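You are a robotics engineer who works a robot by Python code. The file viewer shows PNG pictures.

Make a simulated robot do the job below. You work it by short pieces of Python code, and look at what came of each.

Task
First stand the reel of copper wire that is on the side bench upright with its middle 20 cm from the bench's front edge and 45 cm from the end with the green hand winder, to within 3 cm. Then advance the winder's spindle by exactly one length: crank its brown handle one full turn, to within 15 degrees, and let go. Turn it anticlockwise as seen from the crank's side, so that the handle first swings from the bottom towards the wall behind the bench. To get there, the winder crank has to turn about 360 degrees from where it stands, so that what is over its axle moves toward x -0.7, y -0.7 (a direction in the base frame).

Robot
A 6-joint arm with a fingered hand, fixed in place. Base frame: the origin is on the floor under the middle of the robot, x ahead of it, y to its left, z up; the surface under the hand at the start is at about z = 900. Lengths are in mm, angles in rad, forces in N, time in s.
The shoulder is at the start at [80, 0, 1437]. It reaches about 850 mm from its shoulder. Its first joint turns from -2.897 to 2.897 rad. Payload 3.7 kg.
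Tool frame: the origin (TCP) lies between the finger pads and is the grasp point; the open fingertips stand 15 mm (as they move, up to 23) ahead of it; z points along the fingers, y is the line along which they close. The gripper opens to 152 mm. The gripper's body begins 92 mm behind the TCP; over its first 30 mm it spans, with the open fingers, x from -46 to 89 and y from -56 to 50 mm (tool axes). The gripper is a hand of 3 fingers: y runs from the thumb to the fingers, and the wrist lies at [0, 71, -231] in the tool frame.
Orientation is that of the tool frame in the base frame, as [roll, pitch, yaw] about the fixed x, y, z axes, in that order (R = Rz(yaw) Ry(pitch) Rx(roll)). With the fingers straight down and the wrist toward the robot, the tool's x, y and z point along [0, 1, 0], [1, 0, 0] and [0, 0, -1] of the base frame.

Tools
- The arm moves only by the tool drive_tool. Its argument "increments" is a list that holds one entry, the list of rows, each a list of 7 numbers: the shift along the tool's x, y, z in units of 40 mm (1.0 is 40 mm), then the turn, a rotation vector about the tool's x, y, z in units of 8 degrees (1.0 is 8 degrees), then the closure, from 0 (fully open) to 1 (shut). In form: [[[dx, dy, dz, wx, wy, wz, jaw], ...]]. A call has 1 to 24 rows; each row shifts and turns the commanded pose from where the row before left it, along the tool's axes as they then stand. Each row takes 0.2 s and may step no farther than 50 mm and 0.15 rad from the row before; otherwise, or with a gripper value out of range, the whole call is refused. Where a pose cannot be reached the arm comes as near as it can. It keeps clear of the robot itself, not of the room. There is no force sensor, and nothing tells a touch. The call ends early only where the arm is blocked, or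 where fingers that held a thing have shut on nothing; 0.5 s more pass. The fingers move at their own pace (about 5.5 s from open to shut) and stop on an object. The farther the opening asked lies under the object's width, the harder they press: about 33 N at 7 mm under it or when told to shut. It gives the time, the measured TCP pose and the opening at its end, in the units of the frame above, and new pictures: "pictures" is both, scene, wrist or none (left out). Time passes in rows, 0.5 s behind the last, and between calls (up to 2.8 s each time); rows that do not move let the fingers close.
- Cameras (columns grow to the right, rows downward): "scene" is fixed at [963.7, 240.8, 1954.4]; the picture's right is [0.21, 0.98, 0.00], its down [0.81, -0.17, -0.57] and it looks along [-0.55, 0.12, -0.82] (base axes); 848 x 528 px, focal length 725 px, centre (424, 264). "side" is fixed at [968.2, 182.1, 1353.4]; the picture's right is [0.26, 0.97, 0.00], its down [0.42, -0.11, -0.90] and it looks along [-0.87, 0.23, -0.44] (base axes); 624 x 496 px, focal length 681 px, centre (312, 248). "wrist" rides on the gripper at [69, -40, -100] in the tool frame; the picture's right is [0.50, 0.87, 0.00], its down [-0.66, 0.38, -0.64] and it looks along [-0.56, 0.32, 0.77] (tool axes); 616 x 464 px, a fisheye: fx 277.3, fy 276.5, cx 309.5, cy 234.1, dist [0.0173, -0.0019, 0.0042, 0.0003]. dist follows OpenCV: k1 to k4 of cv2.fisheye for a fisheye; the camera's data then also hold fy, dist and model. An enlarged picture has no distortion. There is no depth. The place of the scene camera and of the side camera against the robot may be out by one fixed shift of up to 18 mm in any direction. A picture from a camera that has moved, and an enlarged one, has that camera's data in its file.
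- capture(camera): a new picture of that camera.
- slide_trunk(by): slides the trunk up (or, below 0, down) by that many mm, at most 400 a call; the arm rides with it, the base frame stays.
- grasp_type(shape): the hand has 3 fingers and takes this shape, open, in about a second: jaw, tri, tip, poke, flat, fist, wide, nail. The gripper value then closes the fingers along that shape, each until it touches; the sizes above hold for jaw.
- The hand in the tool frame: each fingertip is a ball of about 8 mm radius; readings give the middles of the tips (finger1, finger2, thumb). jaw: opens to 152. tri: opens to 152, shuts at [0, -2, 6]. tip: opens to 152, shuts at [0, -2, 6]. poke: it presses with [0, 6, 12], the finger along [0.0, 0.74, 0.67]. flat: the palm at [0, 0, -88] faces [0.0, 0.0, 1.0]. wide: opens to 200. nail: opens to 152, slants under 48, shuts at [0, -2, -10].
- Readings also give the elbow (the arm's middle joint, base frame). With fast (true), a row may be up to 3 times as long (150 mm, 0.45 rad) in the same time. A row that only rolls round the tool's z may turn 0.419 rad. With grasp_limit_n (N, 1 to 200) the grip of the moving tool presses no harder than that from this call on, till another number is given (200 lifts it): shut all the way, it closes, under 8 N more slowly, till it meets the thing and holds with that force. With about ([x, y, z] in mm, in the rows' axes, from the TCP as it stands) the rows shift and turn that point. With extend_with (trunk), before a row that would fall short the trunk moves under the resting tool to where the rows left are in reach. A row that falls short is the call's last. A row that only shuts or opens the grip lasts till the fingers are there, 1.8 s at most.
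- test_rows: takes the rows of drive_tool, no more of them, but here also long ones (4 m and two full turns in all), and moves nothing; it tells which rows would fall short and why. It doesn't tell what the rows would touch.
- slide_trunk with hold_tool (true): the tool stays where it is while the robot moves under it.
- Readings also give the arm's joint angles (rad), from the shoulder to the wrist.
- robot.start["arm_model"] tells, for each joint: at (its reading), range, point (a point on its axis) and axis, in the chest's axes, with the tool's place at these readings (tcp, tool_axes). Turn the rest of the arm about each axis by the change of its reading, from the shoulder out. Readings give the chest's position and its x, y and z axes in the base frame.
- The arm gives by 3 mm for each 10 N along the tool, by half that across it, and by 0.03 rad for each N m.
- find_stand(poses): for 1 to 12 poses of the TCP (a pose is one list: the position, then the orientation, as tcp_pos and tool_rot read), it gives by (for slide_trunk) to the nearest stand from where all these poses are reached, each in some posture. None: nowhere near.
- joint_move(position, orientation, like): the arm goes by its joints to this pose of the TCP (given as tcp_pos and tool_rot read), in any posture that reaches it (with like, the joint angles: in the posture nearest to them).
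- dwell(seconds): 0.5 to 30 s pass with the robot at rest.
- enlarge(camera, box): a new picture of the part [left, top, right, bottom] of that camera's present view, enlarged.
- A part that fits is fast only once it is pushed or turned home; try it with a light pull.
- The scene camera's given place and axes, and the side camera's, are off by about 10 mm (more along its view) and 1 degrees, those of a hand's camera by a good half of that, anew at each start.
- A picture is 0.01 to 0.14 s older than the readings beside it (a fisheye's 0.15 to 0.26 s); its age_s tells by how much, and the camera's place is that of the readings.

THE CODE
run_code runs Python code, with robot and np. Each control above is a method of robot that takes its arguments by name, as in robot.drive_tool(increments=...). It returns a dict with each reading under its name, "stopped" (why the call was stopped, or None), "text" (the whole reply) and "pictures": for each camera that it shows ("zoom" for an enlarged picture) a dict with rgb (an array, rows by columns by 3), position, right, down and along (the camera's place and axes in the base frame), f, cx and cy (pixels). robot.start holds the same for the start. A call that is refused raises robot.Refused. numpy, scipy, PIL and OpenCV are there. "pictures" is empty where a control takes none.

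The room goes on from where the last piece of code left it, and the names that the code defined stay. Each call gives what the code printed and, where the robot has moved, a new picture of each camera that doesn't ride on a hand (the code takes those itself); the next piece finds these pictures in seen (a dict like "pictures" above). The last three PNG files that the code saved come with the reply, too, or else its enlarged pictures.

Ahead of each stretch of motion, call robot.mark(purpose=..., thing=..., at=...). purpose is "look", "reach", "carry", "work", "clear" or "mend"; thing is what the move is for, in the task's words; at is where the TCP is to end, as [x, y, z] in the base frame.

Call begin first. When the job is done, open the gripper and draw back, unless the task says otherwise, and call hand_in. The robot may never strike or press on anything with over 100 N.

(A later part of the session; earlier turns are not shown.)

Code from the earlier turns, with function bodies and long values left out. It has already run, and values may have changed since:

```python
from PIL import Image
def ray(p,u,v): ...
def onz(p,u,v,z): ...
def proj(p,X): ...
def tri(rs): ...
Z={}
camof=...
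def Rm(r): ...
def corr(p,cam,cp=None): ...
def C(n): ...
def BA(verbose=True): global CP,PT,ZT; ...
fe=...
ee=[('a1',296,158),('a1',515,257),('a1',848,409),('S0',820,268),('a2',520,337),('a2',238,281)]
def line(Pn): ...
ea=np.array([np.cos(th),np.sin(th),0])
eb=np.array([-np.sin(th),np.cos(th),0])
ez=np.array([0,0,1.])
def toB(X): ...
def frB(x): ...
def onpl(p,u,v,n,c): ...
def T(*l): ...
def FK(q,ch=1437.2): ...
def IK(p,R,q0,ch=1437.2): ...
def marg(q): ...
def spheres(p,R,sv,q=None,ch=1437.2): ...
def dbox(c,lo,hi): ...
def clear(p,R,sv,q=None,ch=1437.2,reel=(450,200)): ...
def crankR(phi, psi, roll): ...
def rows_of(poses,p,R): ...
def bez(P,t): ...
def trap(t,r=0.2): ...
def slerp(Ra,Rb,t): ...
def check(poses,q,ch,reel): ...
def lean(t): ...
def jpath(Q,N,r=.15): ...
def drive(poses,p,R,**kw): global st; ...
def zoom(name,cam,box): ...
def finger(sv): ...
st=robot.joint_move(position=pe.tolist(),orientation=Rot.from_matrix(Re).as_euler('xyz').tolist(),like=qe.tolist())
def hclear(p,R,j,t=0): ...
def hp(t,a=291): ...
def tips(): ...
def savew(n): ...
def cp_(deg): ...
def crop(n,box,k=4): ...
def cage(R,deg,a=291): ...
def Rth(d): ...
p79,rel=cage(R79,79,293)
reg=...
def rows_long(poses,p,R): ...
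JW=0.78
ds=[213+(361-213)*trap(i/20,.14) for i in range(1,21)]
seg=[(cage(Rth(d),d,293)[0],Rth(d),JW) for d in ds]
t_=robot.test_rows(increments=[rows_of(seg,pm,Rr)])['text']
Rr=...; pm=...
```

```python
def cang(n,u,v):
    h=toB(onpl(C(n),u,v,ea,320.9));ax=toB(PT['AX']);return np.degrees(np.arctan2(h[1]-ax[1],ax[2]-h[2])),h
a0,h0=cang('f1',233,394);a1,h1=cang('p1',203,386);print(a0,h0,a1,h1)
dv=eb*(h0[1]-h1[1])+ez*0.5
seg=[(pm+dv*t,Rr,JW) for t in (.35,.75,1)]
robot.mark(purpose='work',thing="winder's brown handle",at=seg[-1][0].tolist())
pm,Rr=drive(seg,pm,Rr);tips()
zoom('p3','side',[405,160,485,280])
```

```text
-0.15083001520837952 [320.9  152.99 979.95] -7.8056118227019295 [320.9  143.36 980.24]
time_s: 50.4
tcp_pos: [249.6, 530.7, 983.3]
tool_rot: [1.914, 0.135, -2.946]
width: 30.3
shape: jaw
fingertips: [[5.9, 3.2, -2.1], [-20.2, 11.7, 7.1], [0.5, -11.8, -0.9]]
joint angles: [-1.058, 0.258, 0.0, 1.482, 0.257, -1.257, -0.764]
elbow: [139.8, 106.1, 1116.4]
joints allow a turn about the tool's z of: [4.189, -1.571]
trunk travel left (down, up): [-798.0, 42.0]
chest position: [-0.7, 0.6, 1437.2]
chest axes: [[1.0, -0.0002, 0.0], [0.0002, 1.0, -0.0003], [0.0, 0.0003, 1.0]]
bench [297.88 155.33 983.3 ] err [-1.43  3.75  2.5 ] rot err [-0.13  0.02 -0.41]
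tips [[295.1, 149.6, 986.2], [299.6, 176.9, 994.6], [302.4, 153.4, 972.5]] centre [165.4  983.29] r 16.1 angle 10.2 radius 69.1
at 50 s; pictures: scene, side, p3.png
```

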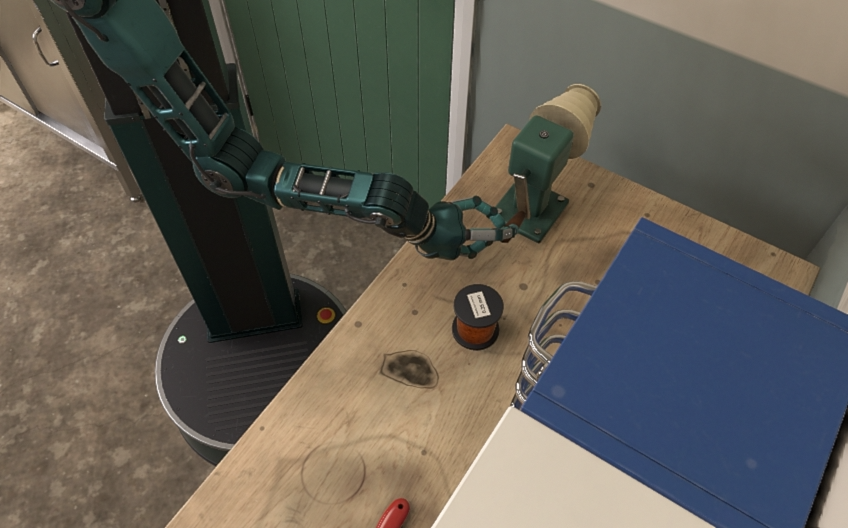

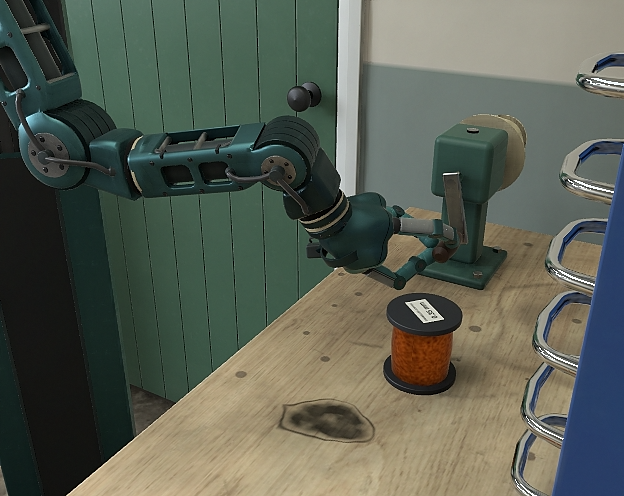

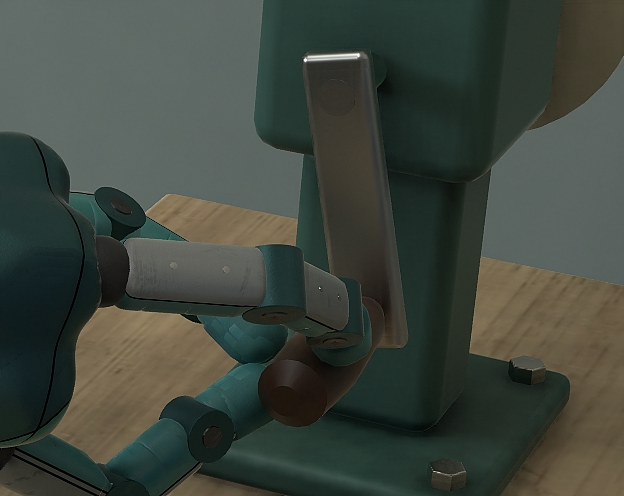

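```python
print(cang('p3',283,400))
zoom('p4','side',[405,160,485,280]);zoom('p5','scene',[470,160,560,250])
st_=robot.capture(camera='wrist');Z['W11']=st_['pictures']['wrist'];camof['W11']='wrist';Image.fromarray(Z['W11']['rgb']).resize((1232,928),Image.LANCZOS).save('W11.png')
```

```text
(np.float64(12.435986181358262), array([320.9 , 168.61, 981.86]))
at 50 s; pictures: p4.png, p5.png, W11.png
```

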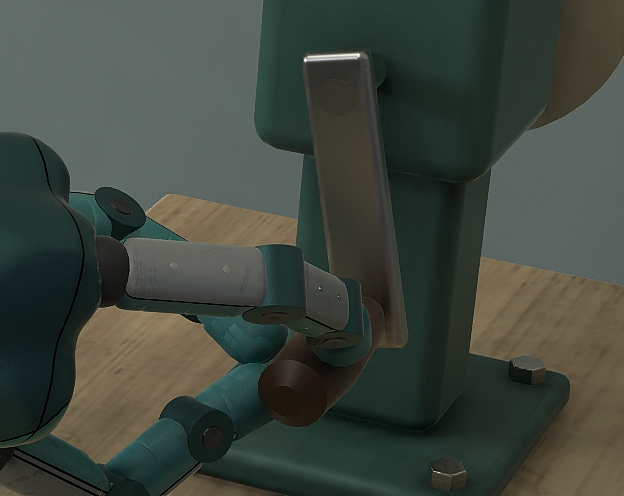

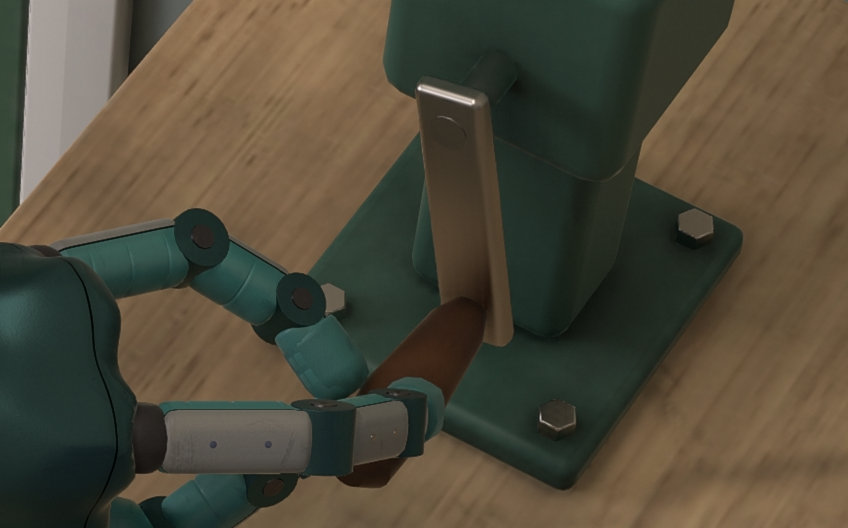

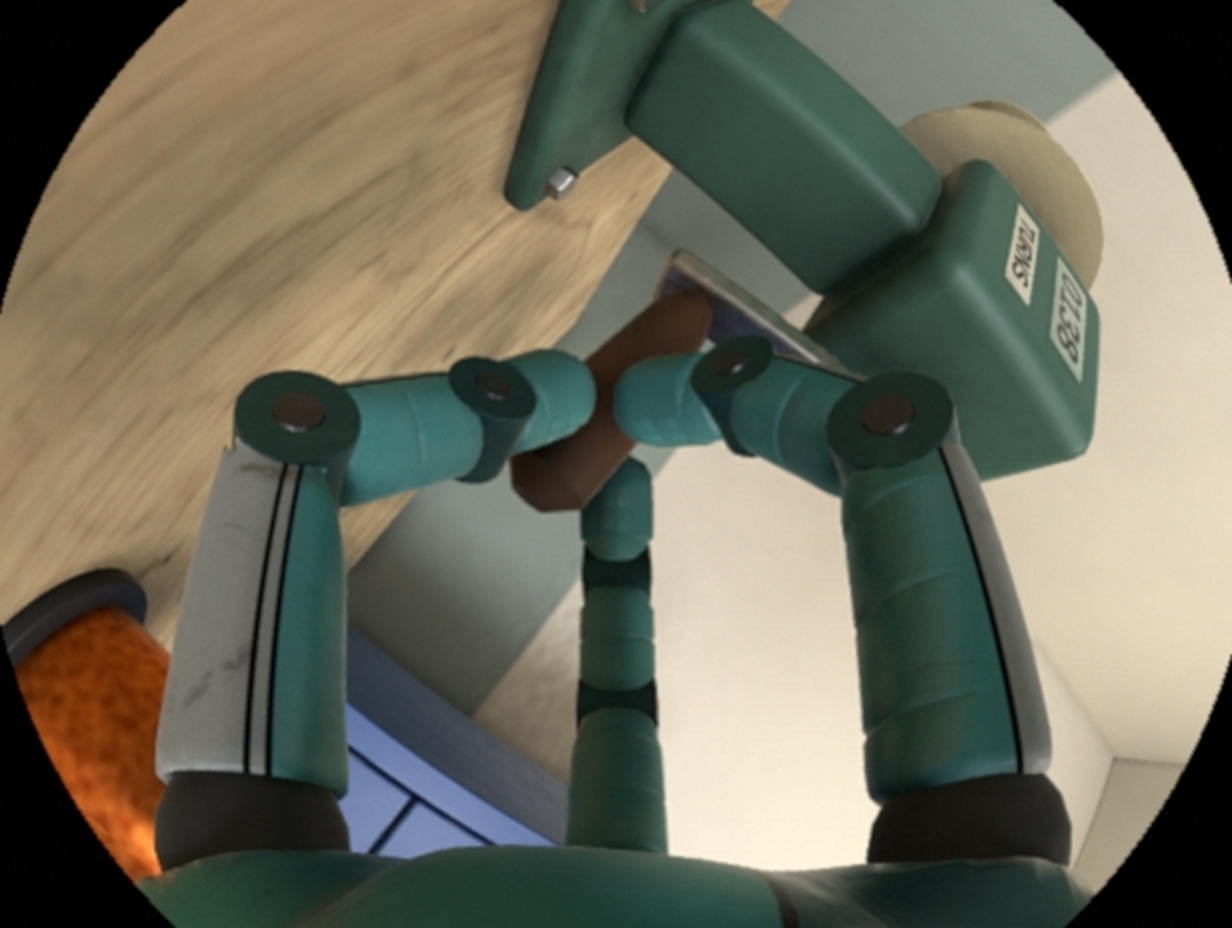

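```python
pend=frB([385,85,1085])
robot.mark(purpose='clear',thing="winder's brown handle",at=pend.tolist())
pm,Rr=drive([(pm,Rr,0.55)],pm,Rr,pictures='wrist');tips();savew('W12')
zoom('p6','side',[405,160,485,280])
bm=toB(pm);N=10
ctl=[bm,bm+[45,-8,8],bm+[70,-45,45],toB(pend)]
out=[(frB(bez(ctl,trap(i/N))),Rr,0.55 if i<5 else 0.55*(N-i)/(N-4)) for i in range(1,N+1)]
check(out,np.array(st['joint angles']),1437.3,(449,201));print([round(hclear(p,R,j,np.radians(12.5))) for p,R,j in out])
print(robot.test_rows(increments=[rows_of(out,pm,Rr)])['text'])
```

```text
time_s: 51.4
tcp_pos: [249.5, 528.8, 984.2]
tool_rot: [1.912, 0.136, -2.945]
width: 68.2
shape: jaw
fingertips: [[35.8, 21.2, 5.7], [-37.5, 20.2, 6.6], [0.6, -43.4, 6.4]]
joint angles: [-1.058, 0.257, 0.0, 1.489, 0.257, -1.26, -0.764]
elbow: [140.2, 105.5, 1117.3]
joints allow a turn about the tool's z of: [4.189, -1.571]
trunk travel left (down, up): [-798.0, 42.0]
chest position: [-1.0, 0.1, 1437.1]
chest axes: [[1.0, 0.0, 0.0002], [0.0, 1.0, 0.0], [-0.0002, 0.0, 1.0]]
bench [299.14 153.91 984.2 ] err [ 1.27 -1.42  0.9 ] rot err [0.11 0.06 0.07]
tips [[267.6, 129.4, 997.2], [307.9, 190.1, 1006.0], [309.1, 153.5, 941.5]] centre [163.05 978.68] r 38.4 angle 7.7 radius 73.3
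[303. 153. 985.] 0.55 e 0.0 m 0.74 [-1.05  0.25  1.5   0.26 -1.27 -0.77] cl [ 46.  28. 204.   9.]
[315. 150. 989.] 0.55 e 0.0 m 0.71 [-1.02  0.23  1.54  0.27 -1.29 -0.79] cl [ 46.  32. 204.  21.]
[329. 143. 995.] 0.55 e 0.0 m 0.67 [-0.99  0.21  1.6   0.29 -1.34 -0.82] cl [ 50.  39. 201.  35.]
[ 342.  135. 1005.] 0.55 e 0.0 m 0.62 [-0.96  0.18  1.67  0.3  -1.39 -0.83] cl [ 58.  48. 201.  48.]
[ 353.  125. 1017.] 0.46 e 0.0 m 0.56 [-0.93  0.15  1.75  0.31 -1.45 -0.84] cl [ 59.  55. 202.  55.]
[ 363.  115. 1031.] 0.37 e 0.0 m 0.49 [-0.9   0.13  1.84  0.31 -1.52 -0.84] cl [ 61.  64. 205.  60.]
[ 371.  105. 1047.] 0.28 e 0.0 m 0.42 [-0.88  0.11  1.93  0.32 -1.59 -0.84] cl [ 64.  74. 206.  67.]
[ 379.   94. 1065.] 0.18 e 0.0 m 0.34 [-0.86  0.1   2.01  0.33 -1.67 -0.83] cl [ 70.  85. 207.  76.]
[ 383.   87. 1080.] 0.09 e 0.0 m 0.28 [-0.85  0.1   2.08  0.34 -1.73 -0.82] cl [ 77.  94. 205.  82.]
[ 385.   85. 1085.] 0.0 e 0.0 m 0.25 [-0.84  0.1   2.1   0.35 -1.75 -0.82] cl [ 78.  92. 201.  83.]
[11, 14, 25, 34, 49, 64, 80, 95, 107, 112]
every row is in reach
fingertips at the last pose, as now bent (base frame): [[223.0, 425.0, 1098.0], [294.0, 439.0, 1108.0], [270.0, 412.0, 1044.0]]
at 51 s; pictures: scene, side, W12.png, p6.png
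```

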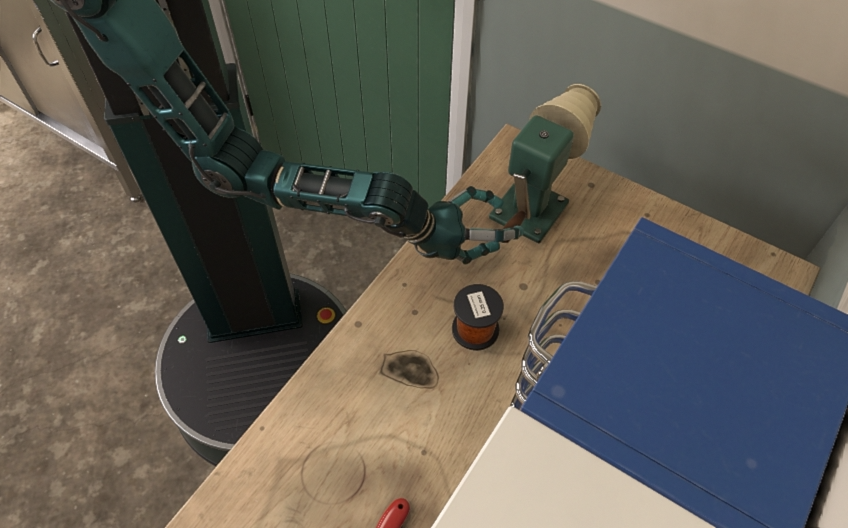

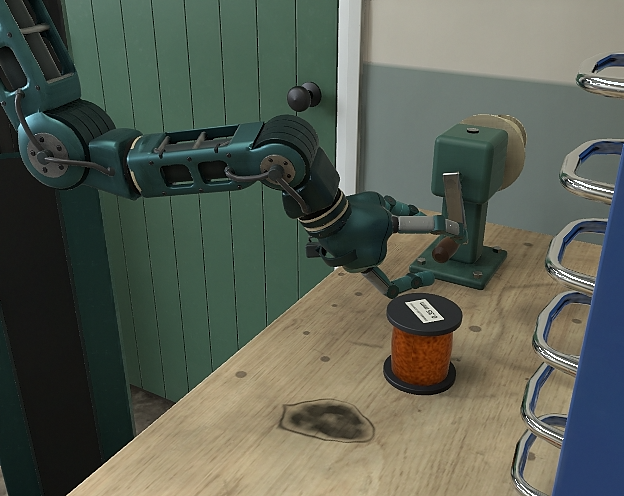

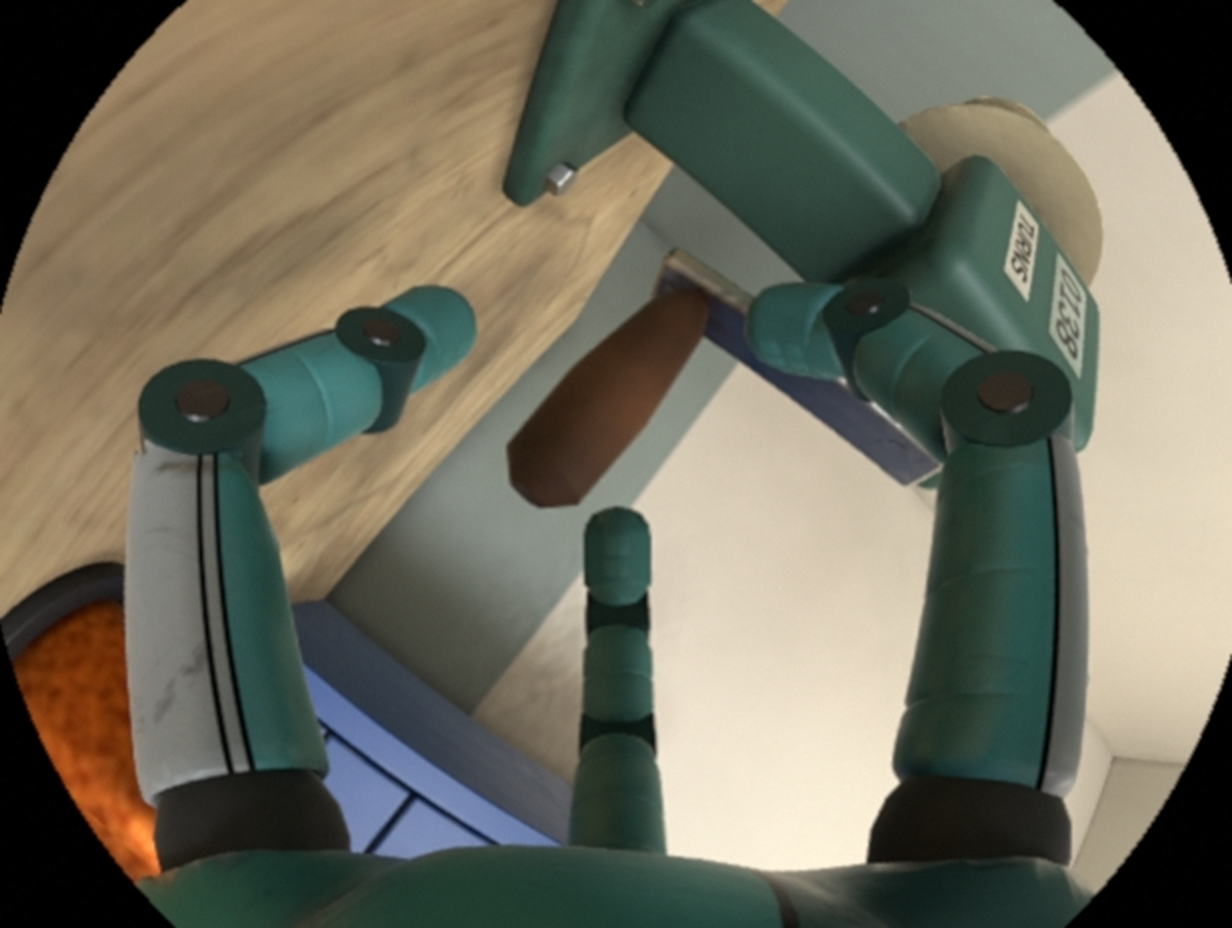

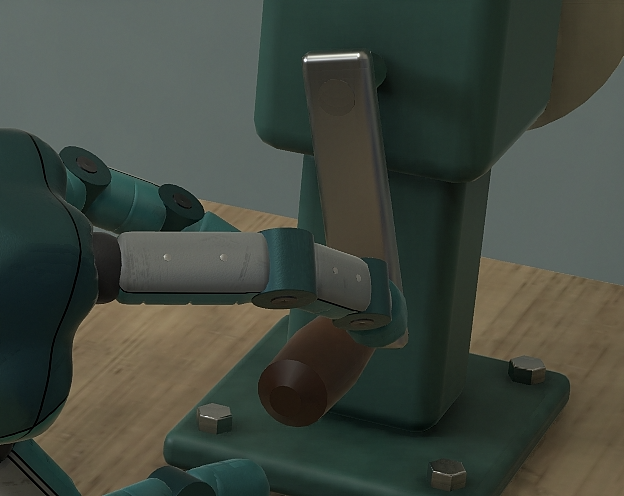

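```python
pend=frB([400,105,1100]);N=12
robot.mark(purpose='clear',thing="winder's brown handle",at=pend.tolist())
ctl=[bm,bm+[50,-5,8],bm+[80,-35,50],toB(pend)]
out=[(frB(bez(ctl,trap(i/N))),Rr,0.55 if i<4 else 0.55*(N-i)/(N-3)) for i in range(1,N+1)]
cl=np.min([clear(p,R,j,reel=(449,201)) for p,R,j in out],0);hc=min(hclear(p,R,j,np.radians(12.5)) for p,R,j in out);print(cl,hc)
t_=robot.test_rows(increments=[rows_of(out,pm,Rr)])['text'];print(t_)
if t_.startswith('every') and cl[0]>20 and hc>7:
    pm,Rr=drive(out,pm,Rr)
    zoom('q1','side',[405,160,485,280]);zoom('q2','scene',[470,160,560,250]);zoom('q3','scene',[380,230,530,360])
```

```text
[ 44.33  27.97 175.8    8.48] 11.02576005704222
every row is in reach
fingertips at the last pose, as now bent (base frame): [[248.0, 429.0, 1113.0], [319.0, 443.0, 1123.0], [295.0, 416.0, 1058.0]]
time_s: 54.3
tcp_pos: [286.5, 423.1, 1101.1]
tool_rot: [1.912, 0.136, -2.946]
width: 140.3
shape: jaw
fingertips: [[71.5, 42.0, 5.8], [-71.8, 41.2, 6.9], [0.0, -80.8, 6.7]]
joint angles: [-0.796, 0.178, 0.0, 2.065, 0.37, -1.805, -0.84]
elbow: [145.2, 66.9, 1105.3]
joints allow a turn about the tool's z of: [0.698, -1.745]
trunk travel left (down, up): [-798.0, 42.0]
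chest position: [-0.8, 0.3, 1437.1]
chest axes: [[1.0, 0.0, 0.0], [0.0, 1.0, -0.0001], [0.0, 0.0001, 1.0]]
bench [ 399.84  104.89 1101.1 ] err [-0.16 -0.11  1.1 ] rot err [-0.   -0.   -0.06]
at 54 s; pictures: scene, side, q1.png, q2.png, q3.png
```

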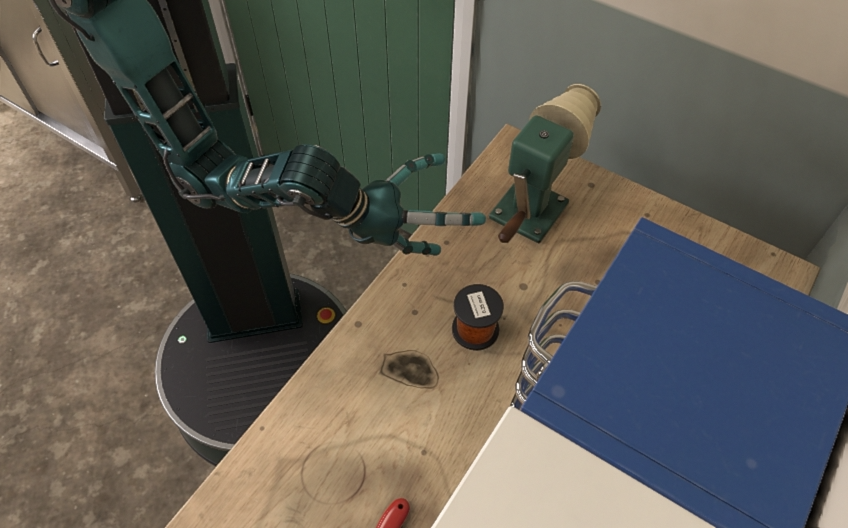

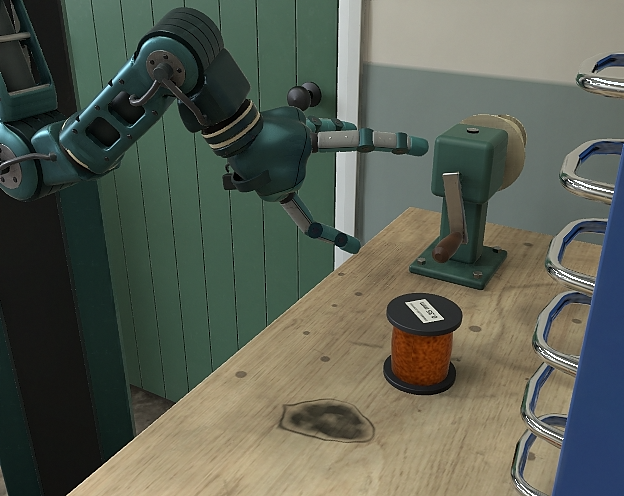

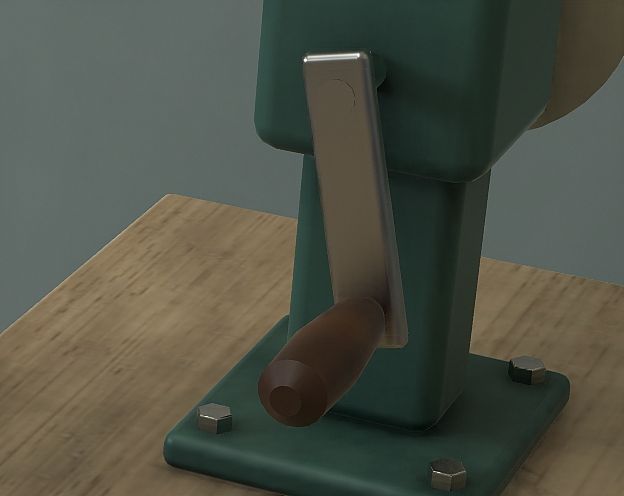

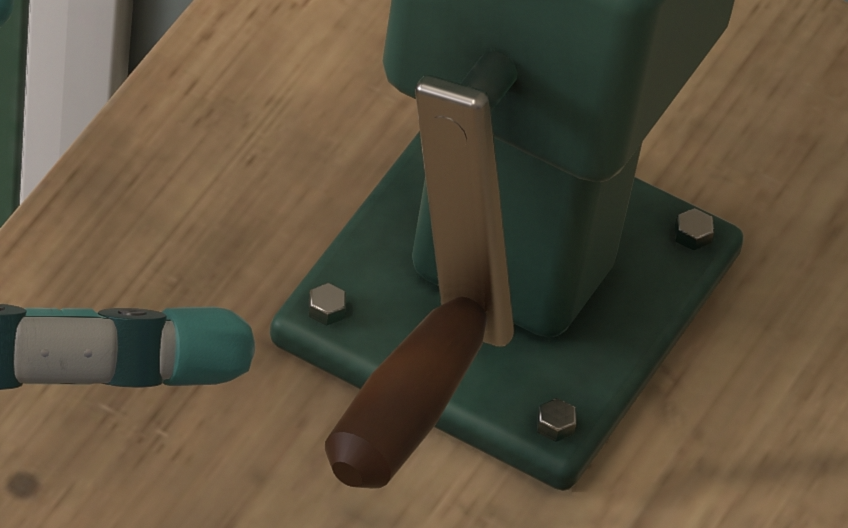

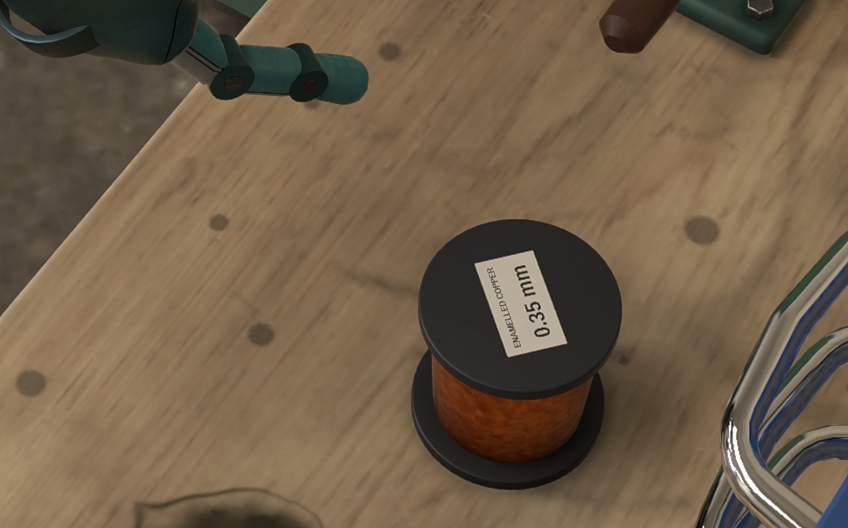

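```python
print('crank side',360+cang('q1',283,400)[0]-cang('f1',233,394)[0],'scene',360+cang('q2',346,473)[0]-cang('g1',298,452)[0])
c=np.mean([onz(C('q3'),u,v,ZT+79.7) for u,v in ((475,263),(532,251),(567,343),(508,357))],0)
for nm,l in (('front',fe),('end',ee)):
    c0,d,_=line(np.array([onz(C(n),u,v,ZT) for n,u,v in l]));v=c[:2]-c0;print(nm,abs(v[0]*d[1]-v[1]*d[0]))
```

```text
crank side 372.58681619656664 scene 372.7890568273115
front 197.69417058926183
end 451.52114365312696
at 54 s; pictures: none, as the robot has not moved
```

Request:
hand_in()

```text
Handed in.
```

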